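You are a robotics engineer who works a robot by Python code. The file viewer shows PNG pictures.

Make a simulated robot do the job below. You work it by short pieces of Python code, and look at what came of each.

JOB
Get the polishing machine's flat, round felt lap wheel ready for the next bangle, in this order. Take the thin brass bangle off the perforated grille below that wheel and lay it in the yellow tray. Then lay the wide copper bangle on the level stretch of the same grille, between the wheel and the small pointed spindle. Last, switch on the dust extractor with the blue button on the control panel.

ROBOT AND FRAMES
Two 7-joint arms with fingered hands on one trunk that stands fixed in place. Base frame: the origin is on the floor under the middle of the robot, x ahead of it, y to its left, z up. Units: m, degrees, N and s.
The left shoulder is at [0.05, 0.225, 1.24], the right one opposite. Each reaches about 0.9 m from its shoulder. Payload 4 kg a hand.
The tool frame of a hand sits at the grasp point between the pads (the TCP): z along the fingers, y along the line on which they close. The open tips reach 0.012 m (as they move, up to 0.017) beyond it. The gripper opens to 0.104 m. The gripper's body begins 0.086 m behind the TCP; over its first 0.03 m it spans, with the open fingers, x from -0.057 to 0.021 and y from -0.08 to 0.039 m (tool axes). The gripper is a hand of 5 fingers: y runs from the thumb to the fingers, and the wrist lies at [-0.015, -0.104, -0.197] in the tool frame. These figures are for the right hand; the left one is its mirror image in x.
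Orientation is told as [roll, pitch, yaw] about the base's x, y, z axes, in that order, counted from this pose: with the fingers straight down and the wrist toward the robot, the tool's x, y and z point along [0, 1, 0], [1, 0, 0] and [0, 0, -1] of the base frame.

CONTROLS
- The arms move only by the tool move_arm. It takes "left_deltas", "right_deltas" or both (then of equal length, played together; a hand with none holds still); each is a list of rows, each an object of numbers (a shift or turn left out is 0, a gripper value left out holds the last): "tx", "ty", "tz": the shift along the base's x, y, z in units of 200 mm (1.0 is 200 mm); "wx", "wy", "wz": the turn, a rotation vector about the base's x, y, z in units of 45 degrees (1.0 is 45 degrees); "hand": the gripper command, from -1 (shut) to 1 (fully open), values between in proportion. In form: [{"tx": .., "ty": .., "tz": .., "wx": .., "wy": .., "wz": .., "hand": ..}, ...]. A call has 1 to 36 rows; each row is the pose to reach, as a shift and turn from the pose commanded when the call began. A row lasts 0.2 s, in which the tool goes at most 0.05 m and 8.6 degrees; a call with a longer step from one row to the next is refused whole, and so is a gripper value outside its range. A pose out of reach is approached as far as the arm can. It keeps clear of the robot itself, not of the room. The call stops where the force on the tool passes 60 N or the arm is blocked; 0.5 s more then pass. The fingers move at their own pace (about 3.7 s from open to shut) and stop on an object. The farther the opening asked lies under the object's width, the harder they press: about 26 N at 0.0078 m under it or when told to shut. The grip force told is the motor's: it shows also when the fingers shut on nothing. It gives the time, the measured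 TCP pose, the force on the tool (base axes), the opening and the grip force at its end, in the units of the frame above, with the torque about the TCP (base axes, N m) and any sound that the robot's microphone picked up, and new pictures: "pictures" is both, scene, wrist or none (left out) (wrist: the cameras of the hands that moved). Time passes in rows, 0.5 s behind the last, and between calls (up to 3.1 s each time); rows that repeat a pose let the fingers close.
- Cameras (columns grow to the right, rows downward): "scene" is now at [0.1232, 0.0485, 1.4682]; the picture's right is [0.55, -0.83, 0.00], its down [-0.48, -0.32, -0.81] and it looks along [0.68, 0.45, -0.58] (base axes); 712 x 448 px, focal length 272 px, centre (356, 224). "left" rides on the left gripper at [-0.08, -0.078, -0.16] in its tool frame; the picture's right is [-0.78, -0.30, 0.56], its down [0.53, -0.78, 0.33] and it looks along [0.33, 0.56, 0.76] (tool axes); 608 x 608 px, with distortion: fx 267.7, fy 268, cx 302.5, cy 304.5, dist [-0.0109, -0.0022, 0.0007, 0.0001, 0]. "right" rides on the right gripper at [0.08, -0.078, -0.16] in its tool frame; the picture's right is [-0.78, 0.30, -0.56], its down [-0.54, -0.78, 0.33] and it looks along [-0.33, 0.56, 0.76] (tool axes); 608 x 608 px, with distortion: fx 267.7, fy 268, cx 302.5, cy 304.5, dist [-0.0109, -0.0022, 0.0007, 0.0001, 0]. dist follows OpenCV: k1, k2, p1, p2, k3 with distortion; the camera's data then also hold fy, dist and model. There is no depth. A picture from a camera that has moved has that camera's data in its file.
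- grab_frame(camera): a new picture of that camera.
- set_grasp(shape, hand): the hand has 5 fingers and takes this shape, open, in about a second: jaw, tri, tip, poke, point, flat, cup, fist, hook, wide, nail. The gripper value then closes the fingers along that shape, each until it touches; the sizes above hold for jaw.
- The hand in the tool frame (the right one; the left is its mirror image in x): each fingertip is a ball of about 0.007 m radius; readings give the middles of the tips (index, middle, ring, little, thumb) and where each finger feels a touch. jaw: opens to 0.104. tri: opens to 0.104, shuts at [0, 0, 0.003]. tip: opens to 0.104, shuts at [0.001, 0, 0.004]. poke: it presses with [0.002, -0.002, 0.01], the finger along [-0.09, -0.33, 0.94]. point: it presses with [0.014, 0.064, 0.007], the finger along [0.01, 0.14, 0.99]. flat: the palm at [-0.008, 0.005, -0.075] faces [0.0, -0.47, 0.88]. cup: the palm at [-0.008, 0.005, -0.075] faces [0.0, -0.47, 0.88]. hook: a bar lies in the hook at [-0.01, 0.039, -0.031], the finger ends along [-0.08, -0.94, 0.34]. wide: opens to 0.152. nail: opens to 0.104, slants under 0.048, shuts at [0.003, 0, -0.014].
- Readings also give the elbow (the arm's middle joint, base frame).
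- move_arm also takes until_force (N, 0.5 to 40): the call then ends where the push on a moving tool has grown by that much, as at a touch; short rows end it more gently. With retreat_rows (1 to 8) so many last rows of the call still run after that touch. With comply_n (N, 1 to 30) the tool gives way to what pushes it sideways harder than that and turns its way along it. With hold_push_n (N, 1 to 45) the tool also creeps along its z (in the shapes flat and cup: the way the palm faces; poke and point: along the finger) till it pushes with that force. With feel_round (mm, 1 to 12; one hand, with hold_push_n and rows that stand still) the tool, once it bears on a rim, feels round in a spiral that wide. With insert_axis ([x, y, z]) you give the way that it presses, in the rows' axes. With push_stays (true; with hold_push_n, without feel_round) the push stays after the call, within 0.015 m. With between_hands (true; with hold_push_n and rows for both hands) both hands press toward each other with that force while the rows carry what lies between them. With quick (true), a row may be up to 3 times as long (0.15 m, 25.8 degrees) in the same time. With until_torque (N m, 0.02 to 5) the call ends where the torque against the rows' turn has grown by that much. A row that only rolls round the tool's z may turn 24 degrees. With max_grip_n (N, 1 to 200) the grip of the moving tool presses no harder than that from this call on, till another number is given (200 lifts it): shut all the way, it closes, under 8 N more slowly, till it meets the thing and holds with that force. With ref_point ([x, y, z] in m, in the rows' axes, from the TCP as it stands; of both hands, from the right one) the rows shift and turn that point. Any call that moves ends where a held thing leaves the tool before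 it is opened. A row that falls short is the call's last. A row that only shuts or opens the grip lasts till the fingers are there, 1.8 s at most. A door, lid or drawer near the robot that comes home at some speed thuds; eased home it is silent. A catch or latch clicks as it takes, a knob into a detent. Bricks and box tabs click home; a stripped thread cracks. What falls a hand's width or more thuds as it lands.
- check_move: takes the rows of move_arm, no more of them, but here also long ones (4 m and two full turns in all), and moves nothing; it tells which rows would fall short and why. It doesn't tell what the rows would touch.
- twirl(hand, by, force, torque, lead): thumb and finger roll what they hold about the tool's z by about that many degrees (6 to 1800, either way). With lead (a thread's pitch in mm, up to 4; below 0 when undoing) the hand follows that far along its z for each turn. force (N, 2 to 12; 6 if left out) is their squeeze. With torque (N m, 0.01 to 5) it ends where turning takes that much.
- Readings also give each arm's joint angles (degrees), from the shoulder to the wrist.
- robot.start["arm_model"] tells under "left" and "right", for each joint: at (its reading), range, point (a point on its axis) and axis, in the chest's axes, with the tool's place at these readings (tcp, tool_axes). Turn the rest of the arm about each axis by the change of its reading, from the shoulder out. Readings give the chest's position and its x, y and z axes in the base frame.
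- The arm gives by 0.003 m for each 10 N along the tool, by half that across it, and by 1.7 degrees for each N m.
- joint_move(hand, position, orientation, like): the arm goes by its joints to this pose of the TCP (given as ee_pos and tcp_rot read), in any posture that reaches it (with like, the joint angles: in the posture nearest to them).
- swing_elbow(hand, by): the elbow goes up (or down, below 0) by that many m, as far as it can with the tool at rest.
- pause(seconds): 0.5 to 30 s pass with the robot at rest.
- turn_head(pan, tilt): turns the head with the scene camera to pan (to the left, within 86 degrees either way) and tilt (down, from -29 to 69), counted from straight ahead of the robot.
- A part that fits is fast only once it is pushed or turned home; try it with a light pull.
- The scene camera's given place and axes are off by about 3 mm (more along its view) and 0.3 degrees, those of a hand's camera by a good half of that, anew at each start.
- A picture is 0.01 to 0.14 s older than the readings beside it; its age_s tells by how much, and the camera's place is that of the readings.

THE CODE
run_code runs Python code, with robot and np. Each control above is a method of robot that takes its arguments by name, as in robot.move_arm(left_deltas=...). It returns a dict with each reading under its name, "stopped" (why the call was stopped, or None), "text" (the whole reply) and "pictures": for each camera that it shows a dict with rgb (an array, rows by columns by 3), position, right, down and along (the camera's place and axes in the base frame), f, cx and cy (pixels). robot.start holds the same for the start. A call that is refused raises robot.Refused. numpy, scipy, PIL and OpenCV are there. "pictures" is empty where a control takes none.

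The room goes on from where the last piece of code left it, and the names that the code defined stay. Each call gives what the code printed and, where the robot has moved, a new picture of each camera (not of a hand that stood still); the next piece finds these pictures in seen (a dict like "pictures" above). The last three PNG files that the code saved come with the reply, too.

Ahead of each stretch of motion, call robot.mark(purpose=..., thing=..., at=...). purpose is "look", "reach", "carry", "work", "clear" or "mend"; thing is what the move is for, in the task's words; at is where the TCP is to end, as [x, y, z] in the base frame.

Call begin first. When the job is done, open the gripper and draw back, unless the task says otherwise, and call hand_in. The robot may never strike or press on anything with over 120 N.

Request:
begin()

```text
The code runs in /workdir/runs/start0.
clock: 0.0
left_ee_pos: [0.3739, 0.5252, 1.2614]
left_tcp_rot: [0.0, 0.0, 37.1]
left_wrist_force: [0.0, -0.7, -0.6]
left_moment: [-0.01, -0.01, 0.01]
left_opening: 0.1041
left_grip_force: 0.0
left_shape: jaw
left_fingertips: [[-0.0054, 0.0578, 0.0033], [0.0106, 0.0591, 0.0039], [0.0278, 0.0603, -0.0004], [0.0433, 0.0566, -0.0189], [-0.0004, -0.0591, 0.0014]]
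left_joint angles: [39.5, 115.1, -15.3, 114.0, 90.4, -81.8, 51.2]
left_elbow: [-0.0234, 0.5437, 1.3652]
right_ee_pos: [0.3427, -0.4978, 1.2823]
right_tcp_rot: [-0.1, 0.0, 0.0]
right_wrist_force: [-0.1, -0.1, 0.0]
right_moment: [0.0, 0.01, -0.01]
right_opening: 0.1038
right_grip_force: 0.2
right_shape: jaw
right_fingertips: [[0.0055, 0.0575, 0.0024], [-0.0108, 0.0597, 0.0041], [-0.0274, 0.0592, -0.0001], [-0.0433, 0.0569, -0.0199], [-0.0002, -0.0589, 0.0018]]
right_joint angles: [87.5, 100.2, -42.3, 110.9, 99.2, -95.7, 13.9]
right_elbow: [0.0025, -0.5722, 1.2575]
chest position: [0.0006, -0.0002, 1.2401]
chest axes: [[1.0, 0.0, 0.0], [0.0, 1.0, 0.0], [0.0, 0.0, 1.0]]
head pan, tilt: [33.6, 35.4]
at 0 s; pictures: scene, right, left
```

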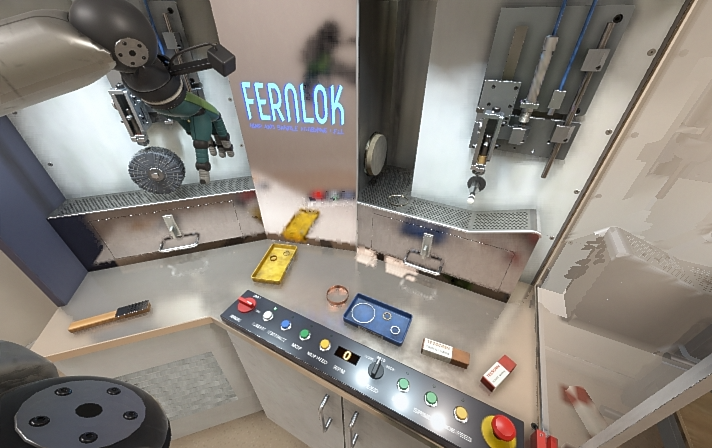

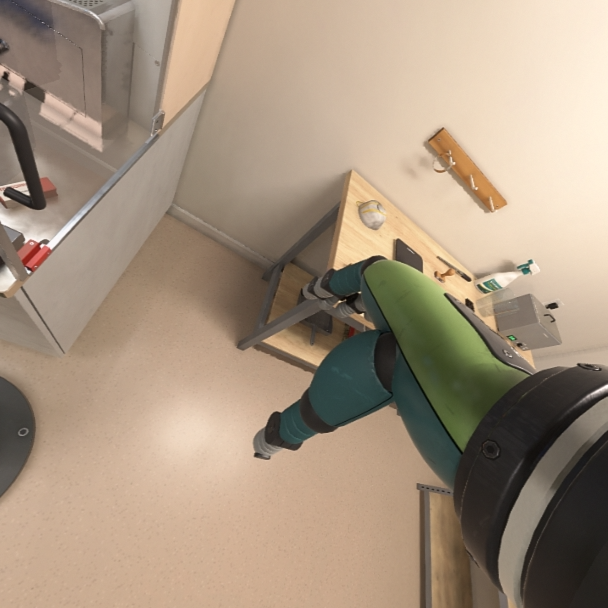

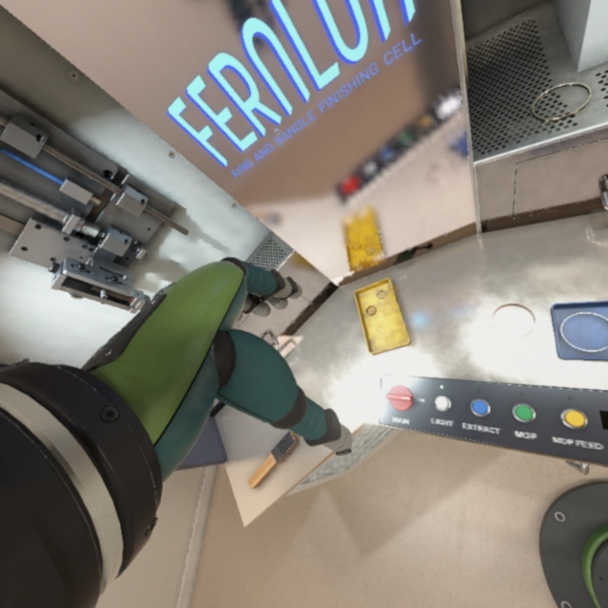

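```python
from PIL import Image
import cv2, json
P=robot.start['pictures']
for k,v in P.items():
    print(k,{a:(b if a!='rgb' else b.shape) for a,b in v.items()})
print({k:v for k,v in robot.start.items() if k not in('pictures','text')})
def crop(p,box,s,name):
    im=Image.fromarray(p['rgb']).crop(box)
    im=im.resize((int(im.width*s),int(im.height*s)),Image.BICUBIC); im.save(name)
S0=P['scene'];L0=P['left'];R0=P['right']
crop(S0,(330,100,570,300),5,'a.png')
crop(S0,(210,220,450,420),5,'b.png')
crop(L0,(340,0,608,440),3,'c.png')
```

```text
scene {'position': array([0.1232, 0.0485, 1.4682]), 'right': array([ 0.5528, -0.8333,  0.    ]), 'down': array([-0.4832, -0.3206, -0.8147]), 'along': array([ 0.6789,  0.4504, -0.5799]), 'f': 272.5, 'cx': 356.0, 'cy': 224.0, 'age_s': 0.105, 'rgb': (448, 712, 3)}
right {'position': array([ 0.2652, -0.4177,  1.4425]), 'right': array([ 0.296, -0.776,  0.557]), 'down': array([-0.7772, -0.5347, -0.3318]), 'along': array([ 0.5552, -0.3346, -0.7614]), 'f': 267.7, 'cx': 302.5, 'cy': 304.5, 'fy': 268.0, 'dist': array([-0.0109, -0.0022,  0.0007,  0.0001,  0.    ]), 'model': 'radial', 'age_s': 0.118, 'rgb': (608, 608, 3)}
left {'position': array([0.3614, 0.4151, 1.4218]), 'right': array([ 0.2323, -0.7979, -0.5562]), 'down': array([-0.9422, -0.0427, -0.3323]), 'along': array([ 0.2415,  0.6013, -0.7617]), 'f': 267.7, 'cx': 302.5, 'cy': 304.5, 'fy': 268.0, 'dist': array([-0.0109, -0.0022,  0.0007,  0.0001,  0.    ]), 'model': 'radial', 'age_s': 0.112, 'rgb': (608, 608, 3)}
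{'stopped': None, 'clock': 0.0, 'left_ee_pos': [0.3739, 0.5252, 1.2614], 'left_tcp_rot': [0.0, 0.0, 37.1], 'left_wrist_force': [0.0, -0.7, -0.6], 'left_moment': [-0.01, -0.01, 0.01], 'left_opening': 0.1041, 'left_grip_force': 0.0, 'left_shape': 'jaw', 'left_fingertips': [[-0.0054, 0.0578, 0.0033], [0.0106, 0.0591, 0.0039], [0.0278, 0.0603, -0.0004], [0.0433, 0.0566, -0.0189], [-0.0004, -0.0591, 0.0014]], 'left_joint angles': [39.5, 115.1, -15.3, 114.0, 90.4, -81.8, 51.2], 'left_elbow': [-0.0234, 0.5437, 1.3652], 'right_ee_pos': [0.3427, -0.4978, 1.2823], 'right_tcp_rot': [-0.1, 0.0, 0.0], 'right_wrist_force': [-0.1, -0.1, 0.0], 'right_moment': [0.0, 0.01, -0.01], 'right_opening': 0.1038, 'right_grip_force': 0.2, 'right_shape': 'jaw', 'right_fingertips': [[0.0055, 0.0575, 0.0024], [-0.0108, 0.0597, 0.0041], [-0.0274, 0.0592, -0.0001], [-0.0433, 0.0569, -0.0199], [-0.0002, -0.0589, 0.0018]], 'right_joint angles': [87.5, 100.2, -42.3, 110.9, 99.2, -95.7, 13.9], 'right_elbow': [0.0025, -0.5722, 1.2575], 'chest position': [0.0006, -0.0002, 1.2401], 'chest axes': [[1.0, 0.0, 0.0], [0.0, 1.0, 0.0], [0.0, 0.0, 1.0]], 'head pan, tilt': [33.6, 35.4], 'arm_model': {'left': {'at': [39.5, 115.15, -15.26, 113.97, 90.36, -81.77, 51.17], 'range': [[-66.0, 170.0], [-23.0, 147.0], [-147.0, 147.0], [2.0, 144.0], [-164.0, 164.0], [-115.0, 115.0], [-172.0, 172.0]], 'point': [[0.05, 0.155, 0.0], [0.05, 0.225, 0.0], [0.0216, 0.32, 0.0344], [-0.0267, 0.5441, 0.1234], [0.0737, 0.5335, 0.1603], [0.2821, 0.4739, 0.2185], [0.3085, 0.4938, 0.1746]], 'axis': [[0.0, -1.0, 0.0], [0.7716, 0.0, 0.6361], [0.2703, -0.9052, -0.3279], [0.3524, 0.41, -0.8413], [-0.9285, 0.2655, -0.2596], [-0.1192, -0.8752, -0.4689], [-0.4809, -0.3623, 0.7984]], 'slides': [False, False, False, False, False, False, False], 'tcp':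 [0.3746, 0.5248, 0.0213], 'tool_axes': [[-0.602, 0.7985, -0.0002], [0.7985, 0.602, 0.0004], [0.0004, 0.0001, -1.0]]}, 'right': {'at': [87.48, 100.24, -42.25, 110.91, 99.16, -95.73, 13.87], 'range': [[-66.0, 170.0], [-23.0, 147.0], [-147.0, 147.0], [2.0, 144.0], [-164.0, 164.0], [-115.0, 115.0], [-172.0, 172.0]], 'point': [[0.05, -0.155, 0.0], [0.05, -0.225, 0.0], [0.0314, -0.3283, 0.0008], [0.0017, -0.5718, 0.0169], [0.0785, -0.5658, 0.0919], [0.2381, -0.512, 0.2402], [0.2712, -0.512, 0.1963]], 'axis': [[0.0, -1.0, 0.0], [-0.044, 0.0, -0.999], [-0.1775, -0.9841, 0.0078], [-0.6981, 0.1315, 0.7038], [0.7113, 0.2396, 0.6608], [0.1918, -0.9706, 0.1455], [0.6018, -0.0008, -0.7987]], 'slides': [False, False, False, False, False, False, False], 'tcp': [0.3425, -0.4972, 0.0429], 'tool_axes': [[-0.0004, 1.0, -0.0013], [1.0, 0.0004, -0.0001], [-0.0001, -0.0013, -1.0]]}}}
at 0 s; pictures: a.png, b.png, c.png
```

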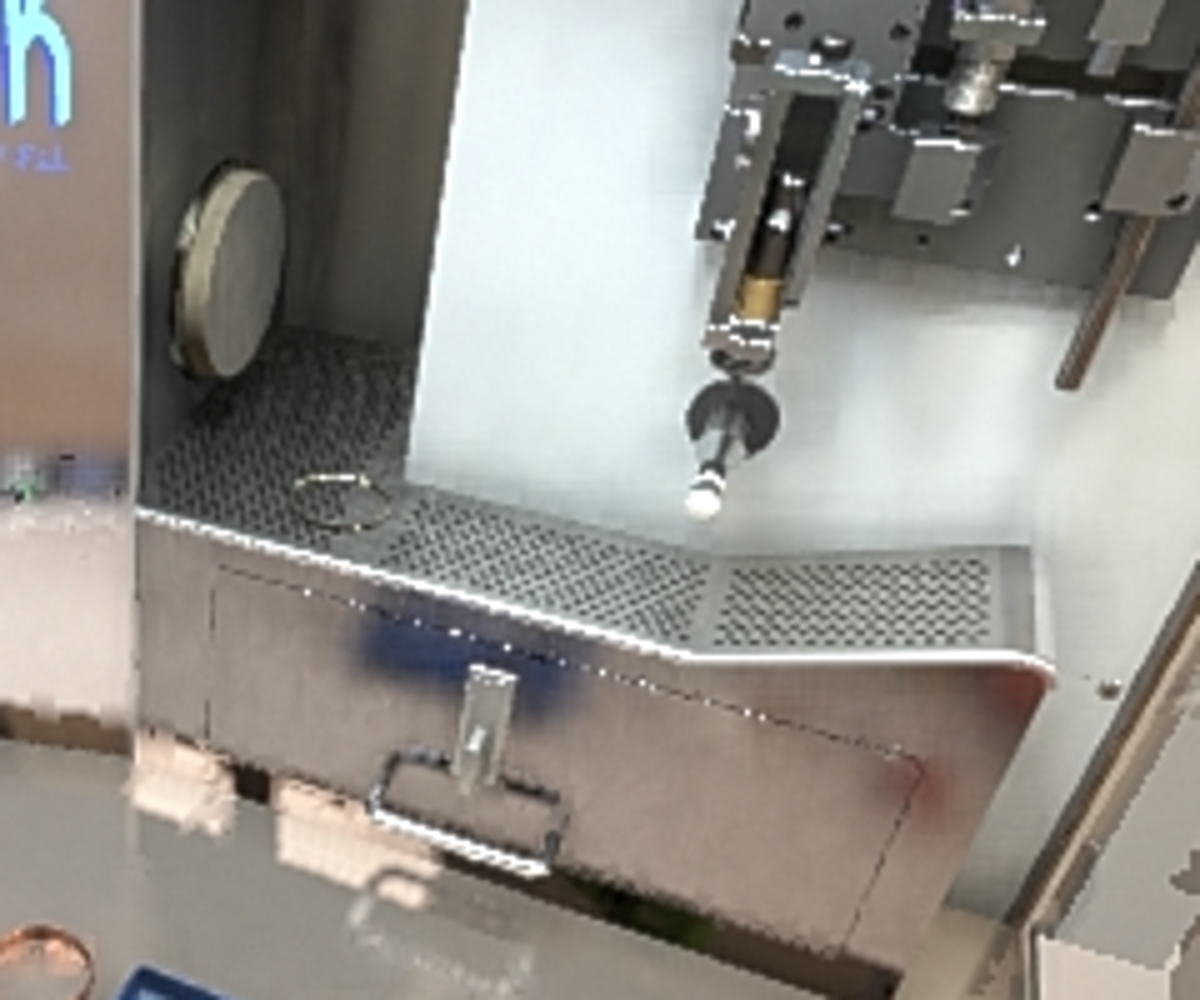

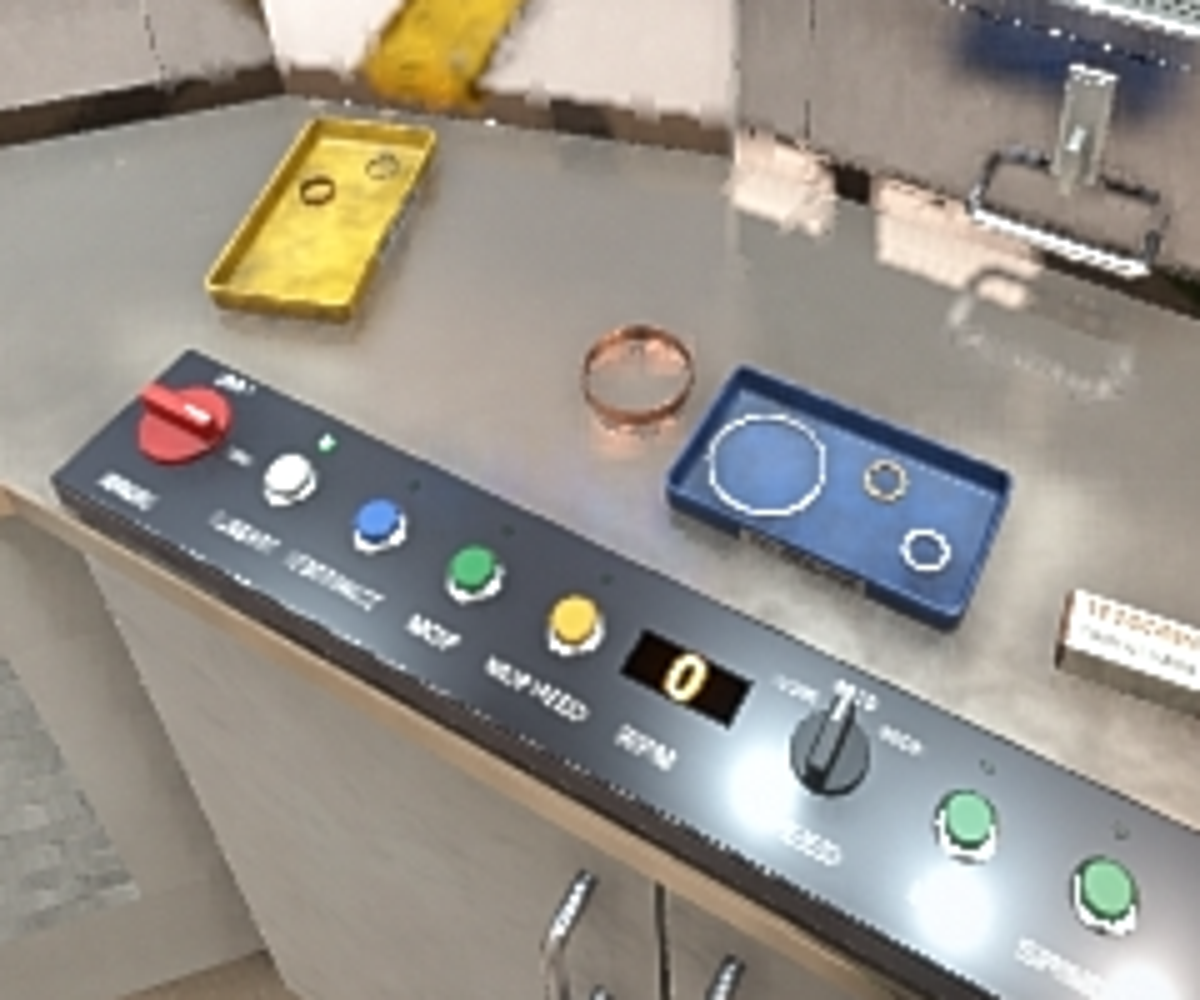

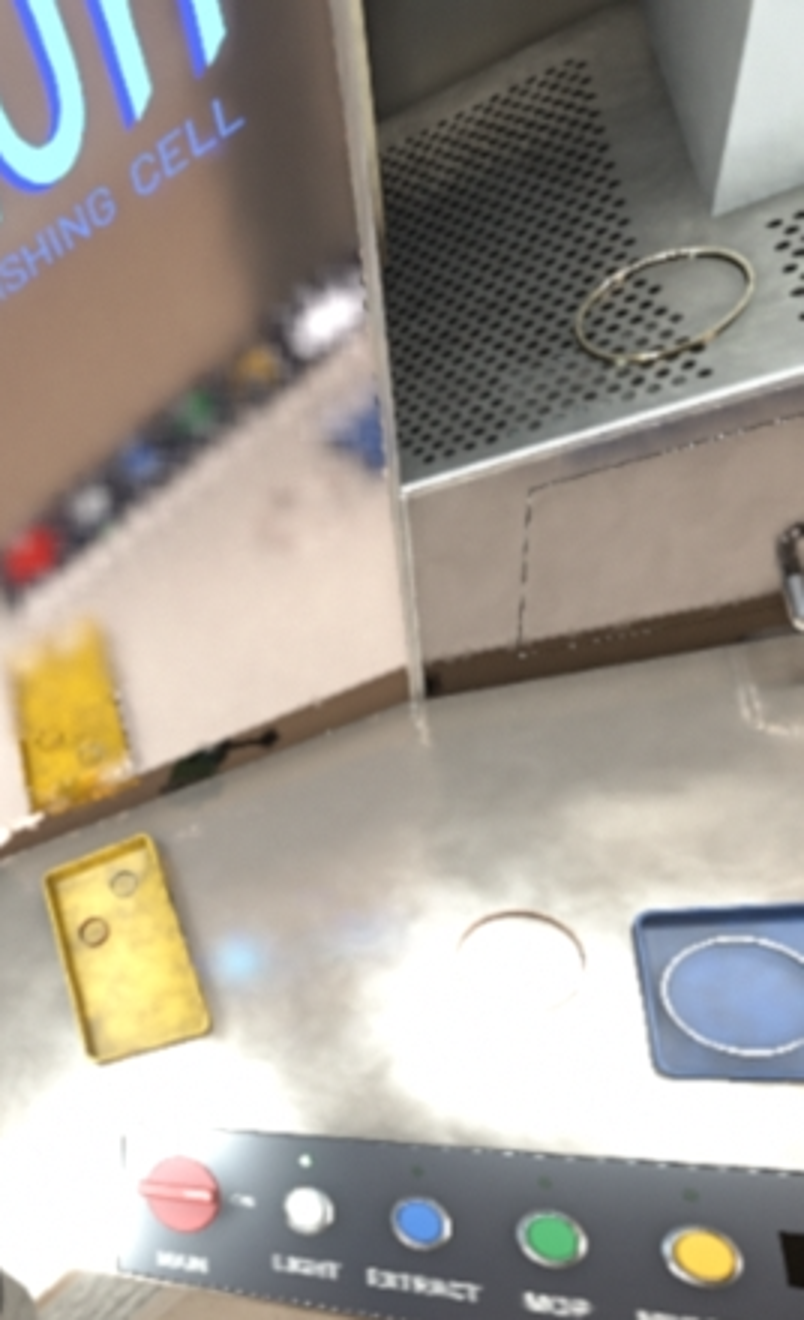

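```python
def ray(p,u,v):
    if 'dist' in p and p.get('dist') is not None:
        K=np.array([[p['f'],0,p['cx']],[0,p['fy'],p['cy']],[0,0,1]])
        x,y=cv2.undistortPoints(np.array([[[u,v]]],float),K,np.array(p['dist'],float))[0,0]
    else:
        x,y=(u-p['cx'])/p['f'],(v-p['cy'])/p['f']
    d=x*np.array(p['right'])+y*np.array(p['down'])+np.array(p['along'])
    return np.array(p['position'],float),d/np.linalg.norm(d)
def proj(p,X):
    X=np.atleast_2d(X)-np.array(p['position'])
    c=np.stack([X@np.array(p['right']),X@np.array(p['down']),X@np.array(p['along'])],1)
    if p.get('dist') is not None:
        K=np.array([[p['f'],0,p['cx']],[0,p['fy'],p['cy']],[0,0,1]])
        return cv2.projectPoints(c,np.zeros(3),np.zeros(3),K,np.array(p['dist'],float))[0][:,0]
    return np.stack([p['cx']+p['f']*c[:,0]/c[:,2],p['cy']+p['f']*c[:,1]/c[:,2]],1)
def tri(*obs):
    A=np.zeros((3,3));b=np.zeros(3);rs=[]
    for p,u,v in obs:
        o,d=ray(p,u,v);M=np.eye(3)-np.outer(d,d);A+=M;b+=M@o;rs.append((o,M))
    X=np.linalg.solve(A,b)
    return X.round(4),[round(float(np.linalg.norm(M@(X-o))),4) for o,M in rs]
def onz(p,u,v,z):
    o,d=ray(p,u,v);return (o+d*(z-o[2])/d[2]).round(4)
A=lambda x,y:(S0,330+x/5-.5,100+y/5-.5)
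B=lambda x,y:(S0,210+x/5-.5,220+y/5-.5)
C=lambda x,y:(L0,340+x/3-.5,y/3-.5)
for n,o in dict(brass=(A(342,503),C(665,305)),blue=(B(378,520),C(419,1222)),green=(B(474,567),C(551,1238)),yel=(B(574,617),C(703,1256)),white=(B(288,474),C(306,1209)),
  led=(B(326,441),C(306,1160)),
  trayFL=(B(314,119),C(45,876)),trayFR=(B(438,129),C(151,835)),trayNR=(B(352,305),C(211,1030)),trayNL=(B(207,288),C(93,1062)),
  copper=(B(638,368),C(522,962)),grilleL=(A(137,512),C(405,490)),wallcorner=(A(405,482),C(714,214)),
  blueFL=(B(742,366),C(636,912)),blueNL=(B(665,487),C(660,1076)),silver=(B(767,464),C(745,995)),ring1=(B(317,190),C(93,932)),ring2=(B(382,166),C(123,883)),
  doorcorner=(A(218,568),C(531,491)),pillarbase=(B(735,160),C(420,700))).items():
    print(n,*tri(*o))
```

```text
brass [0.8231 0.3548 1.0227] [0.0037, 0.0037]
blue [0.3776 0.4399 0.8445] [0.0007, 0.0007]
green [0.3849 0.3803 0.8438] [0.0011, 0.0011]
yel [0.3918 0.321  0.8437] [0.0011, 0.0011]
white [0.3698 0.4979 0.8484] [0.0002, 0.0002]
led [0.399  0.5018 0.8417] [0.0001, 0.0001]
trayFL [0.587  0.7179 0.8443] [0.0009, 0.0009]
trayFR [0.6217 0.6305 0.8504] [0.0023, 0.0023]
trayNR [0.4769 0.5683 0.8392] [0.0033, 0.0033]
trayNL [0.4385 0.6504 0.8414] [0.0001, 0.0001]
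copper [0.5435 0.3972 0.8272] [0.0019, 0.0019]
grilleL [0.7439 0.4593 1.022 ] [0.0029, 0.0029]
wallcorner [0.8783 0.335  1.0187] [0.003, 0.003]
blueFL [0.5776 0.3452 0.8291] [0.002, 0.002]
blueNL [0.4835 0.3345 0.8291] [0.0026, 0.0026]
silver [0.5345 0.2993 0.819 ] [0.0013, 0.0013]
ring1 [0.5448 0.6726 0.8308] [0.0013, 0.0013]
ring2 [0.5888 0.6557 0.8284] [0.0015, 0.0015]
doorcorner [0.7527 0.4045 0.9937] [0.0039, 0.0039]
pillarbase [0.7447 0.4617 0.8123] [0.0031, 0.0031]
at 0 s; pictures: none, as the robot has not moved
```

```python
def avg(cam,n=6):
    ps=[robot.grab_frame(camera=cam)['pictures'][cam] for i in range(n)]
    p=dict(ps[-1]);p['rgb']=np.mean([q['rgb'].astype(float) for q in ps],0).round().astype(np.uint8);return p
S0=avg('scene',4);L0=avg('left',4)
robot.mark(purpose='look',thing='grille below the felt lap wheel',at=[0.3739,0.5252,1.2614])
r=robot.turn_head(pan=22,tilt=17)
S1=avg('scene',4)
print({a:b for a,b in S1.items() if a!='rgb'})
crop(S1,(0,0,712,448),2,'a.png')
crop(L0,(0,0,608,608),2,'b.png')
crop(S0,(0,0,712,448),2,'c.png')
```

```text
{'position': array([0.1366, 0.035 , 1.4977]), 'right': array([ 0.3757, -0.9267,  0.    ]), 'down': array([-0.2699, -0.1094, -0.9567]), 'along': array([ 0.8866,  0.3594, -0.2912]), 'f': 272.5, 'cx': 356.0, 'cy': 224.0, 'age_s': 0.12}
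at 1 s; pictures: scene, a.png, b.png, c.png
```

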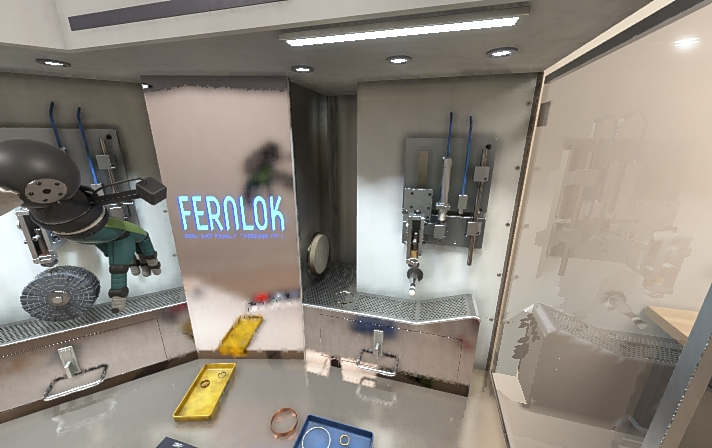

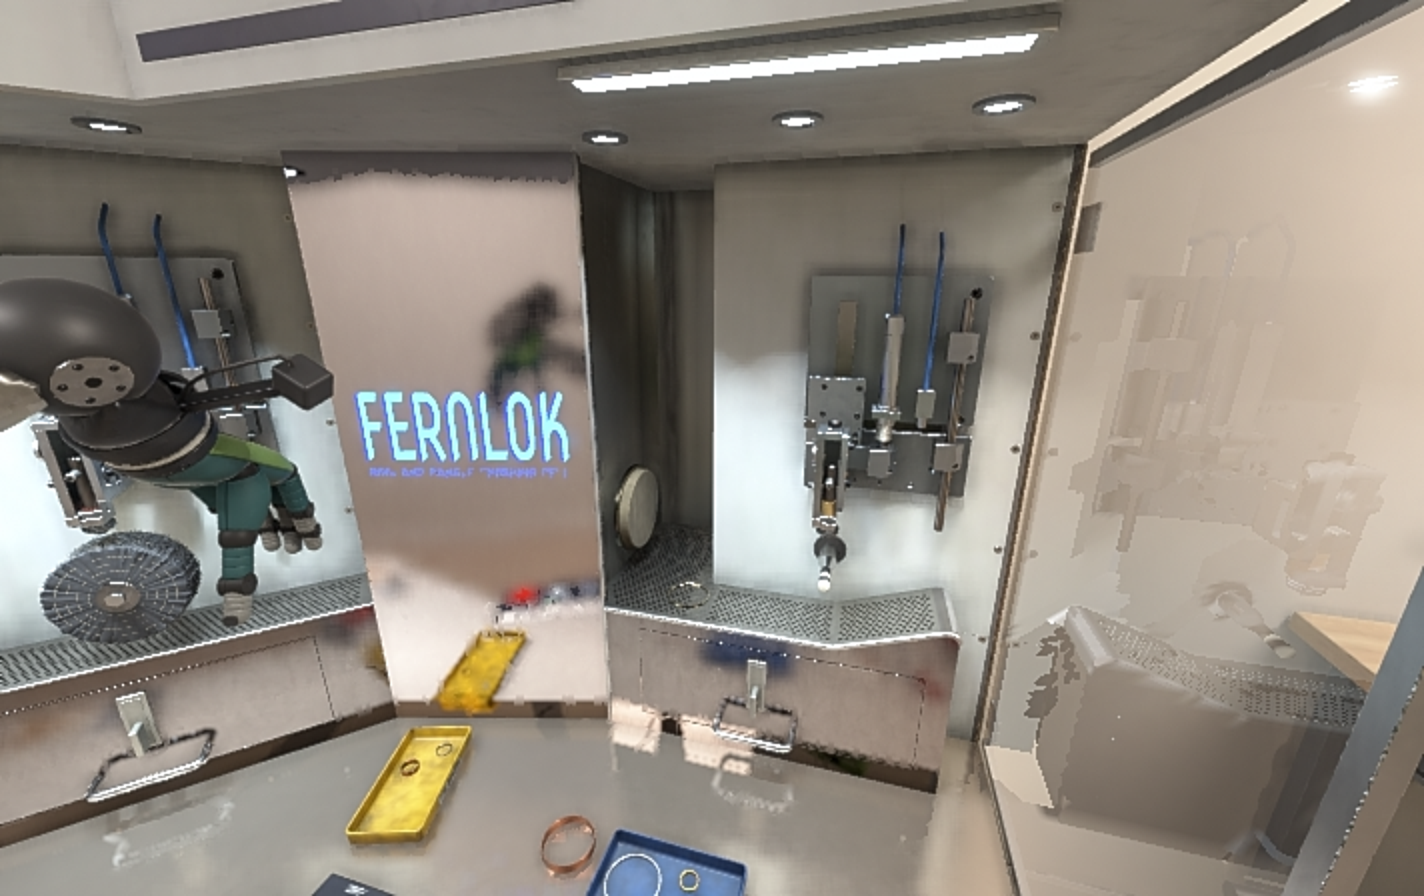

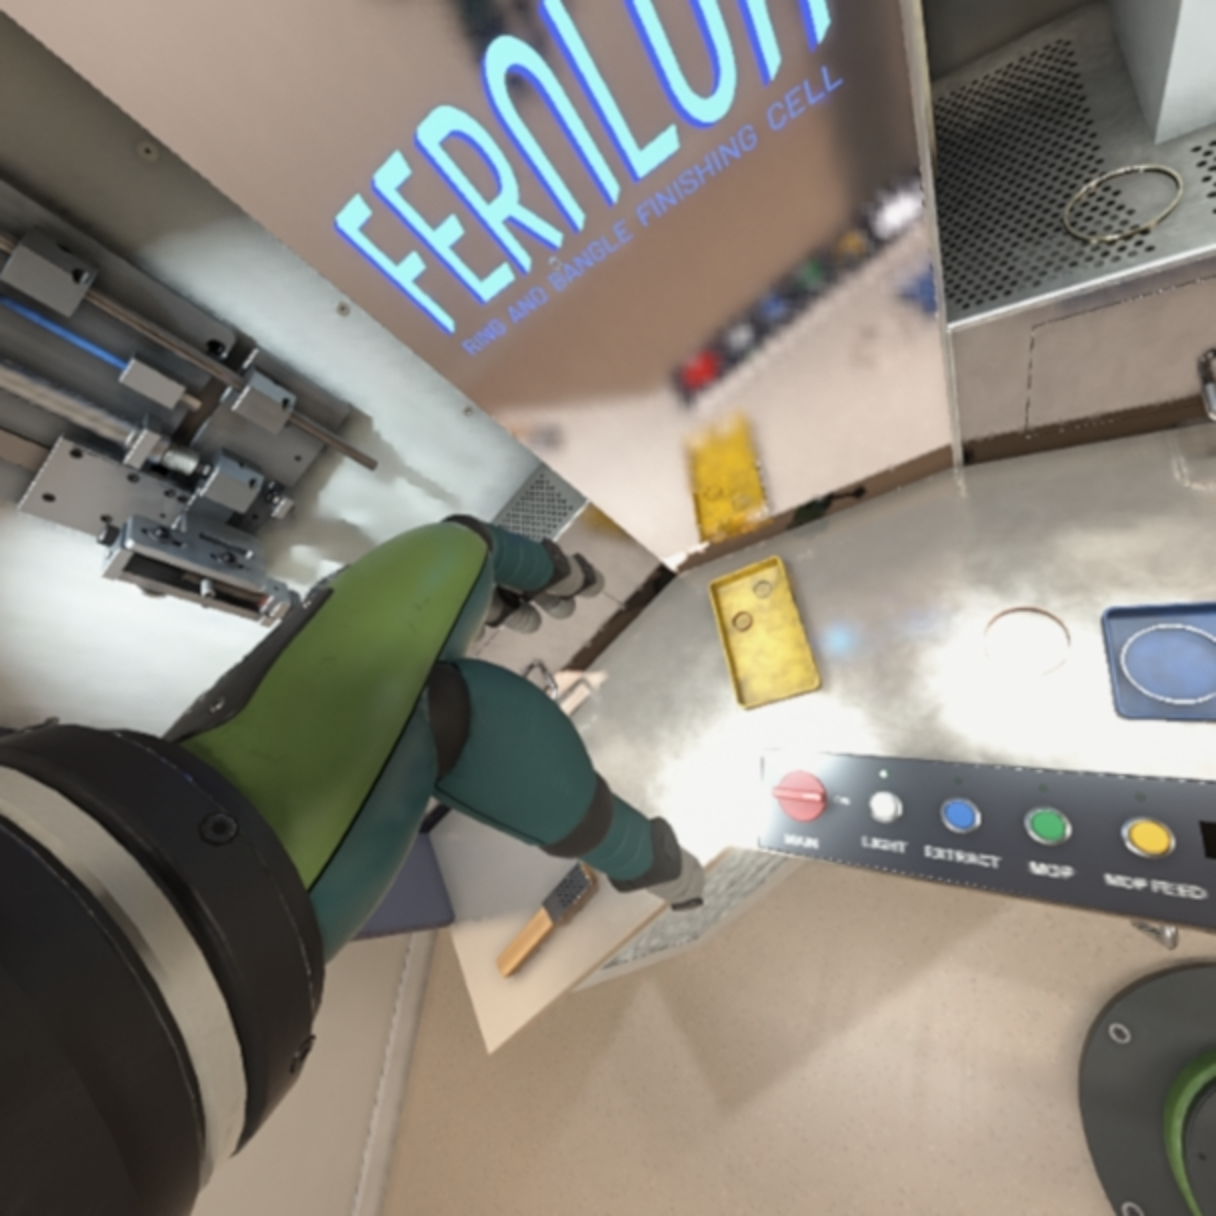

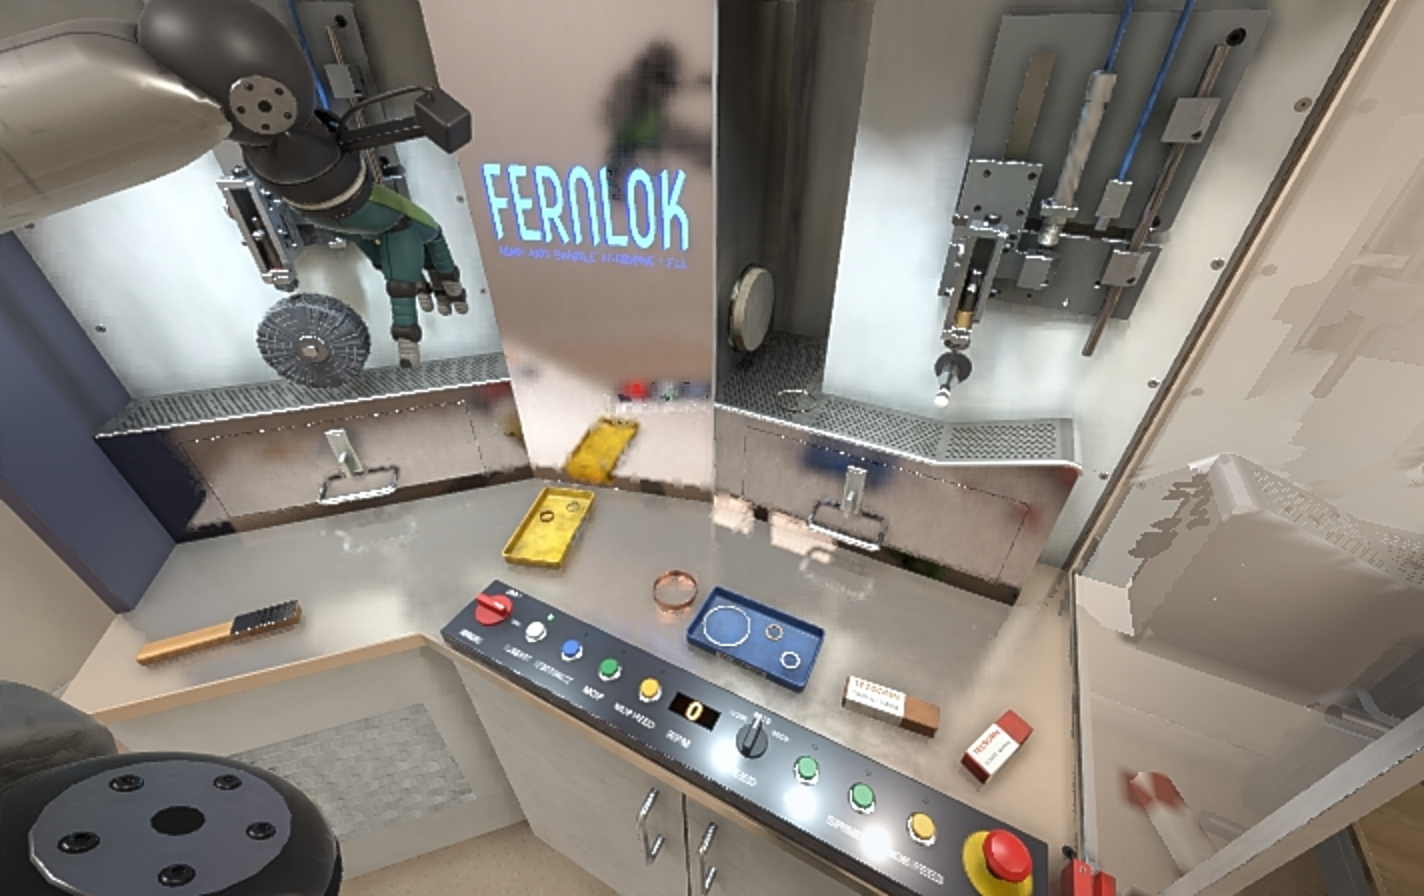

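```python
from PIL import ImageDraw
def ortho(p,z,x0,x1,y0,y1,res=0.0005,grid=0.05):
    xs=np.arange(x1,x0,-res);ys=np.arange(y1,y0,-res)
    X,Y=np.meshgrid(xs,ys,indexing='ij')
    pts=np.stack([X.ravel(),Y.ravel(),np.full(X.size,z)],1)
    uv=proj(p,pts).reshape(X.shape+(2,)).astype(np.float32)
    im=Image.fromarray(cv2.remap(p['rgb'],uv[...,0],uv[...,1],cv2.INTER_CUBIC))
    d=ImageDraw.Draw(im)
    for x in np.arange(np.ceil(x0/grid)*grid,x1,grid):
        for y in np.arange(np.ceil(y0/grid)*grid,y1,grid):
            u,v=(y1-y)/res,(x1-x)/res
            d.line([u-4,v,u+4,v],fill='red');d.line([u,v-4,u,v+4],fill='red')
        d.text((2,(x1-x)/res),'%.3f'%x,fill='red')
    for y in np.arange(np.ceil(y0/grid)*grid,y1,grid): d.text(((y1-y)/res,2),'%.3f'%y,fill='red')
    return im
ortho(S0,1.02,0.7,1.1,-0.1,0.55).save('a.png')
ortho(L0,1.02,0.7,1.1,-0.1,0.55).save('b.png')
ortho(S1,1.02,0.7,1.1,-0.1,0.55).save('c.png')
```

```text
at 1 s; pictures: a.png, b.png, c.png
```

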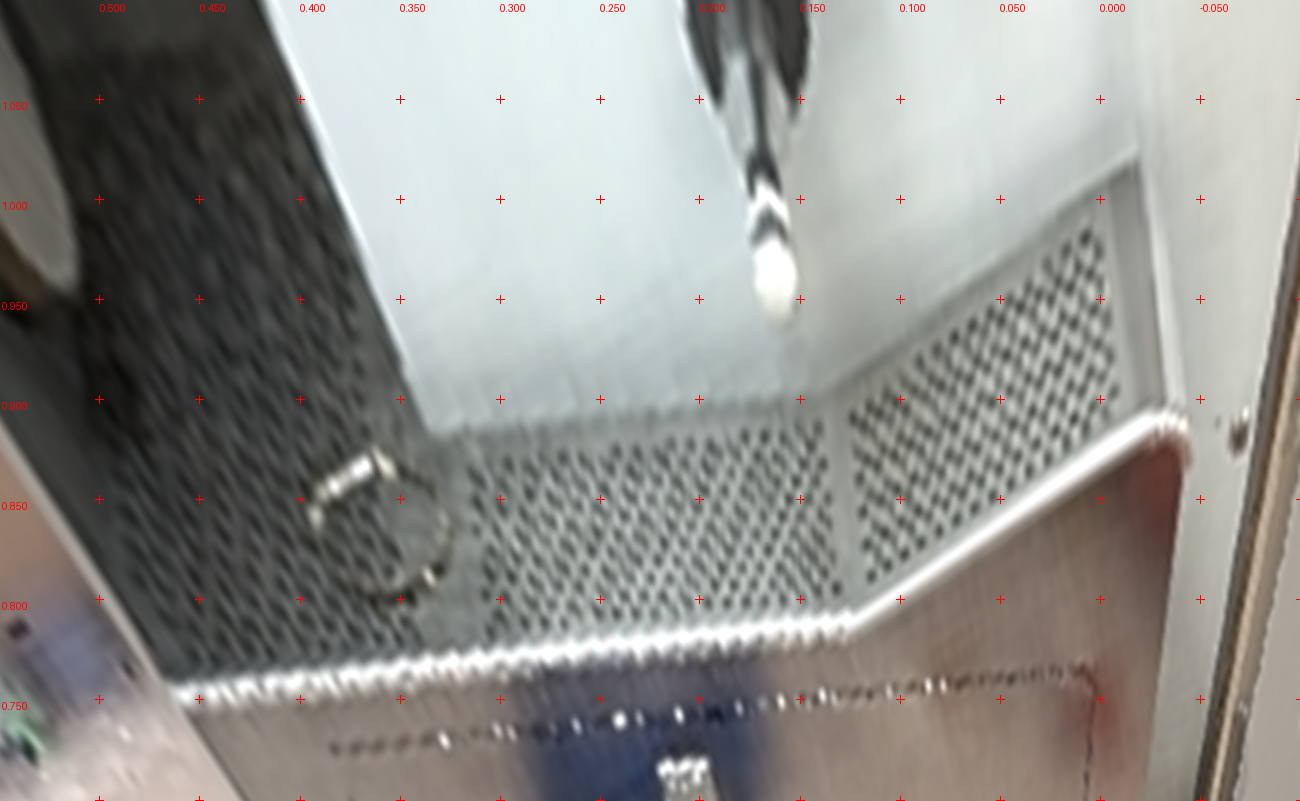

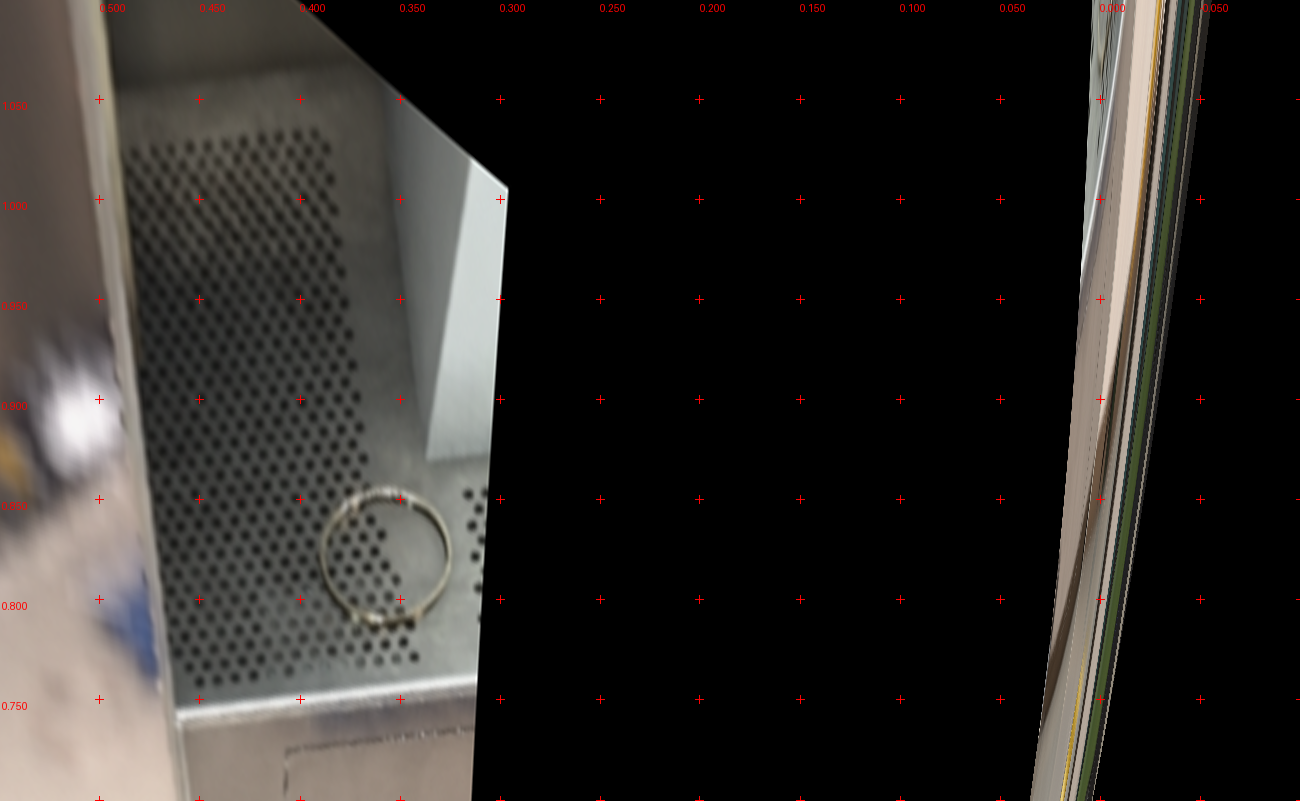

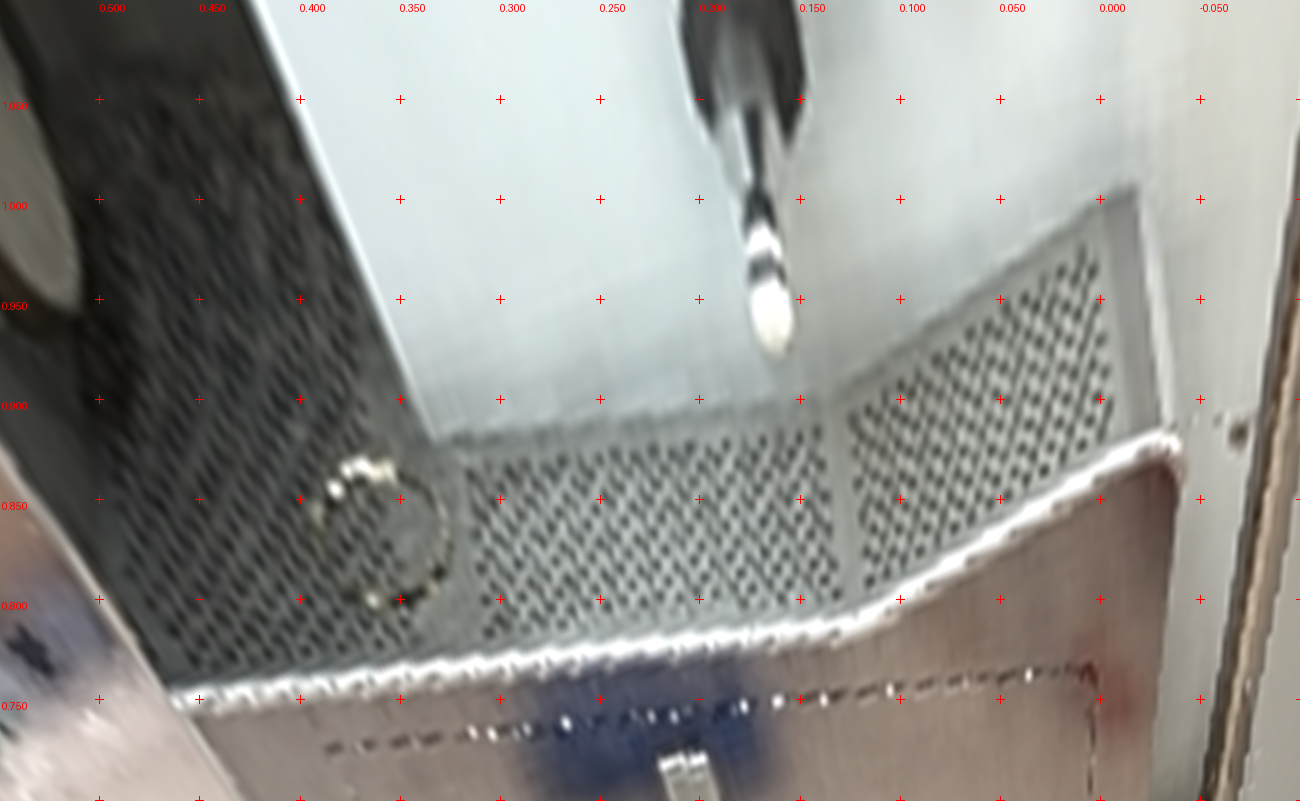

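```python
from scipy.spatial.transform import Rotation as Rot, Slerp
from scipy.special import comb
R0m=np.array([[0,1,0],[1,0,0],[0,0,-1]],float).T
def RR(rpy): return Rot.from_euler('xyz',rpy,degrees=True)
def toolR(rpy): return RR(rpy).as_matrix()@R0m
last=robot.start
def hv(op): return float(np.clip(op/0.104*2-1,-1,1))
def row(dp,dr=(0,0,0),h=None):
    d=dict(tx=dp[0]/.2,ty=dp[1]/.2,tz=dp[2]/.2,wx=dr[0]/45,wy=dr[1]/45,wz=dr[2]/45)
    d={k:float(v) for k,v in d.items()}
    if h is not None:d['hand']=float(h)
    return d
def bez(ctrl,n=400):
    c=np.array(ctrl,float);k=len(c)-1;t=np.linspace(0,1,n)[:,None]
    return sum(comb(k,i)*t**i*(1-t)**(k-i)*c[i] for i in range(k+1))
def plan(ctrl,rpy,h=None,step=0.04,p0=None,r0=None,nmin=3):
    p0=np.array(last['left_ee_pos'] if p0 is None else p0);r0=RR(last['left_tcp_rot'] if r0 is None else r0)
    pts=bez([p0]+list(ctrl));s=np.r_[0,np.cumsum(np.linalg.norm(np.diff(pts,axis=0),axis=1))]
    rv=(RR(rpy)*r0.inv()).as_rotvec(degrees=True)
    n=max(nmin,int(np.ceil(1.5*max(s[-1]/step,np.linalg.norm(rv)/7.5))))
    rows=[];W=[]
    for i in range(1,n+1):
        t=i/n;e=3*t*t-2*t**3
        p=np.array([np.interp(e*s[-1],s,pts[:,j]) for j in range(3)])
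        rows.append(row(p-p0,rv*e,h));W.append(p)
    return rows,np.array(W)
def show(r):
    global last
    last=r
    for k in ['stopped','clock','left_ee_pos','left_tcp_rot','left_wrist_force','left_moment','left_opening','left_grip_force','left_shape','left_fingertips','left_joint angles','left_elbow']:
        print(k,r.get(k))
    print({k:v for k,v in r.items() if k not in robot.start and k not in('text','pictures')})
    print('tips base',tips(r).round(4).tolist())
def tips(r): return np.array(r['left_ee_pos'])+np.array(r['left_fingertips'])@toolR(r['left_tcp_rot']).T
rows,W=plan([[0.5,0.34,1.22],[0.62,0.33,1.13],[0.79,0.352,1.01]],[0,0,8])
print(len(rows));print(robot.check_move(left_deltas=rows)['text'])
rows,W=plan([[0.5,0.34,1.22],[0.62,0.33,1.13],[0.80,0.265,1.025]],[0,0,5])
print(len(rows));print(robot.check_move(left_deltas=rows)['text'])
D=lambda x,y:(S1,x/2-.5,y/2-.5)
E=lambda x,y:(S0,x/2-.5,y/2-.5)
print(onz(*E(537,478),0.82),onz(*E(714,503),0.82))
ortho(S0,0.83,0.3,0.75,0.2,0.8).save('a.png')
ortho(L0,0.83,0.3,0.75,0.2,0.8).save('b.png')
```

```text
21
every row is in reach
left fingertips at the last pose, as now bent (base frame): [[0.849, 0.354, 1.007], [0.848, 0.371, 1.006], [0.846, 0.388, 1.01], [0.841, 0.402, 1.029], [0.732, 0.343, 1.008]]
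22
every row is in reach
left fingertips at the last pose, as now bent (base frame): [[0.859, 0.264, 1.022], [0.859, 0.281, 1.021], [0.858, 0.298, 1.025], [0.854, 0.312, 1.044], [0.742, 0.26, 1.023]]
[0.6169 0.7791 0.82  ] [0.7434 0.4578 0.82  ]
at 1 s; pictures: scene, a.png, b.png
```

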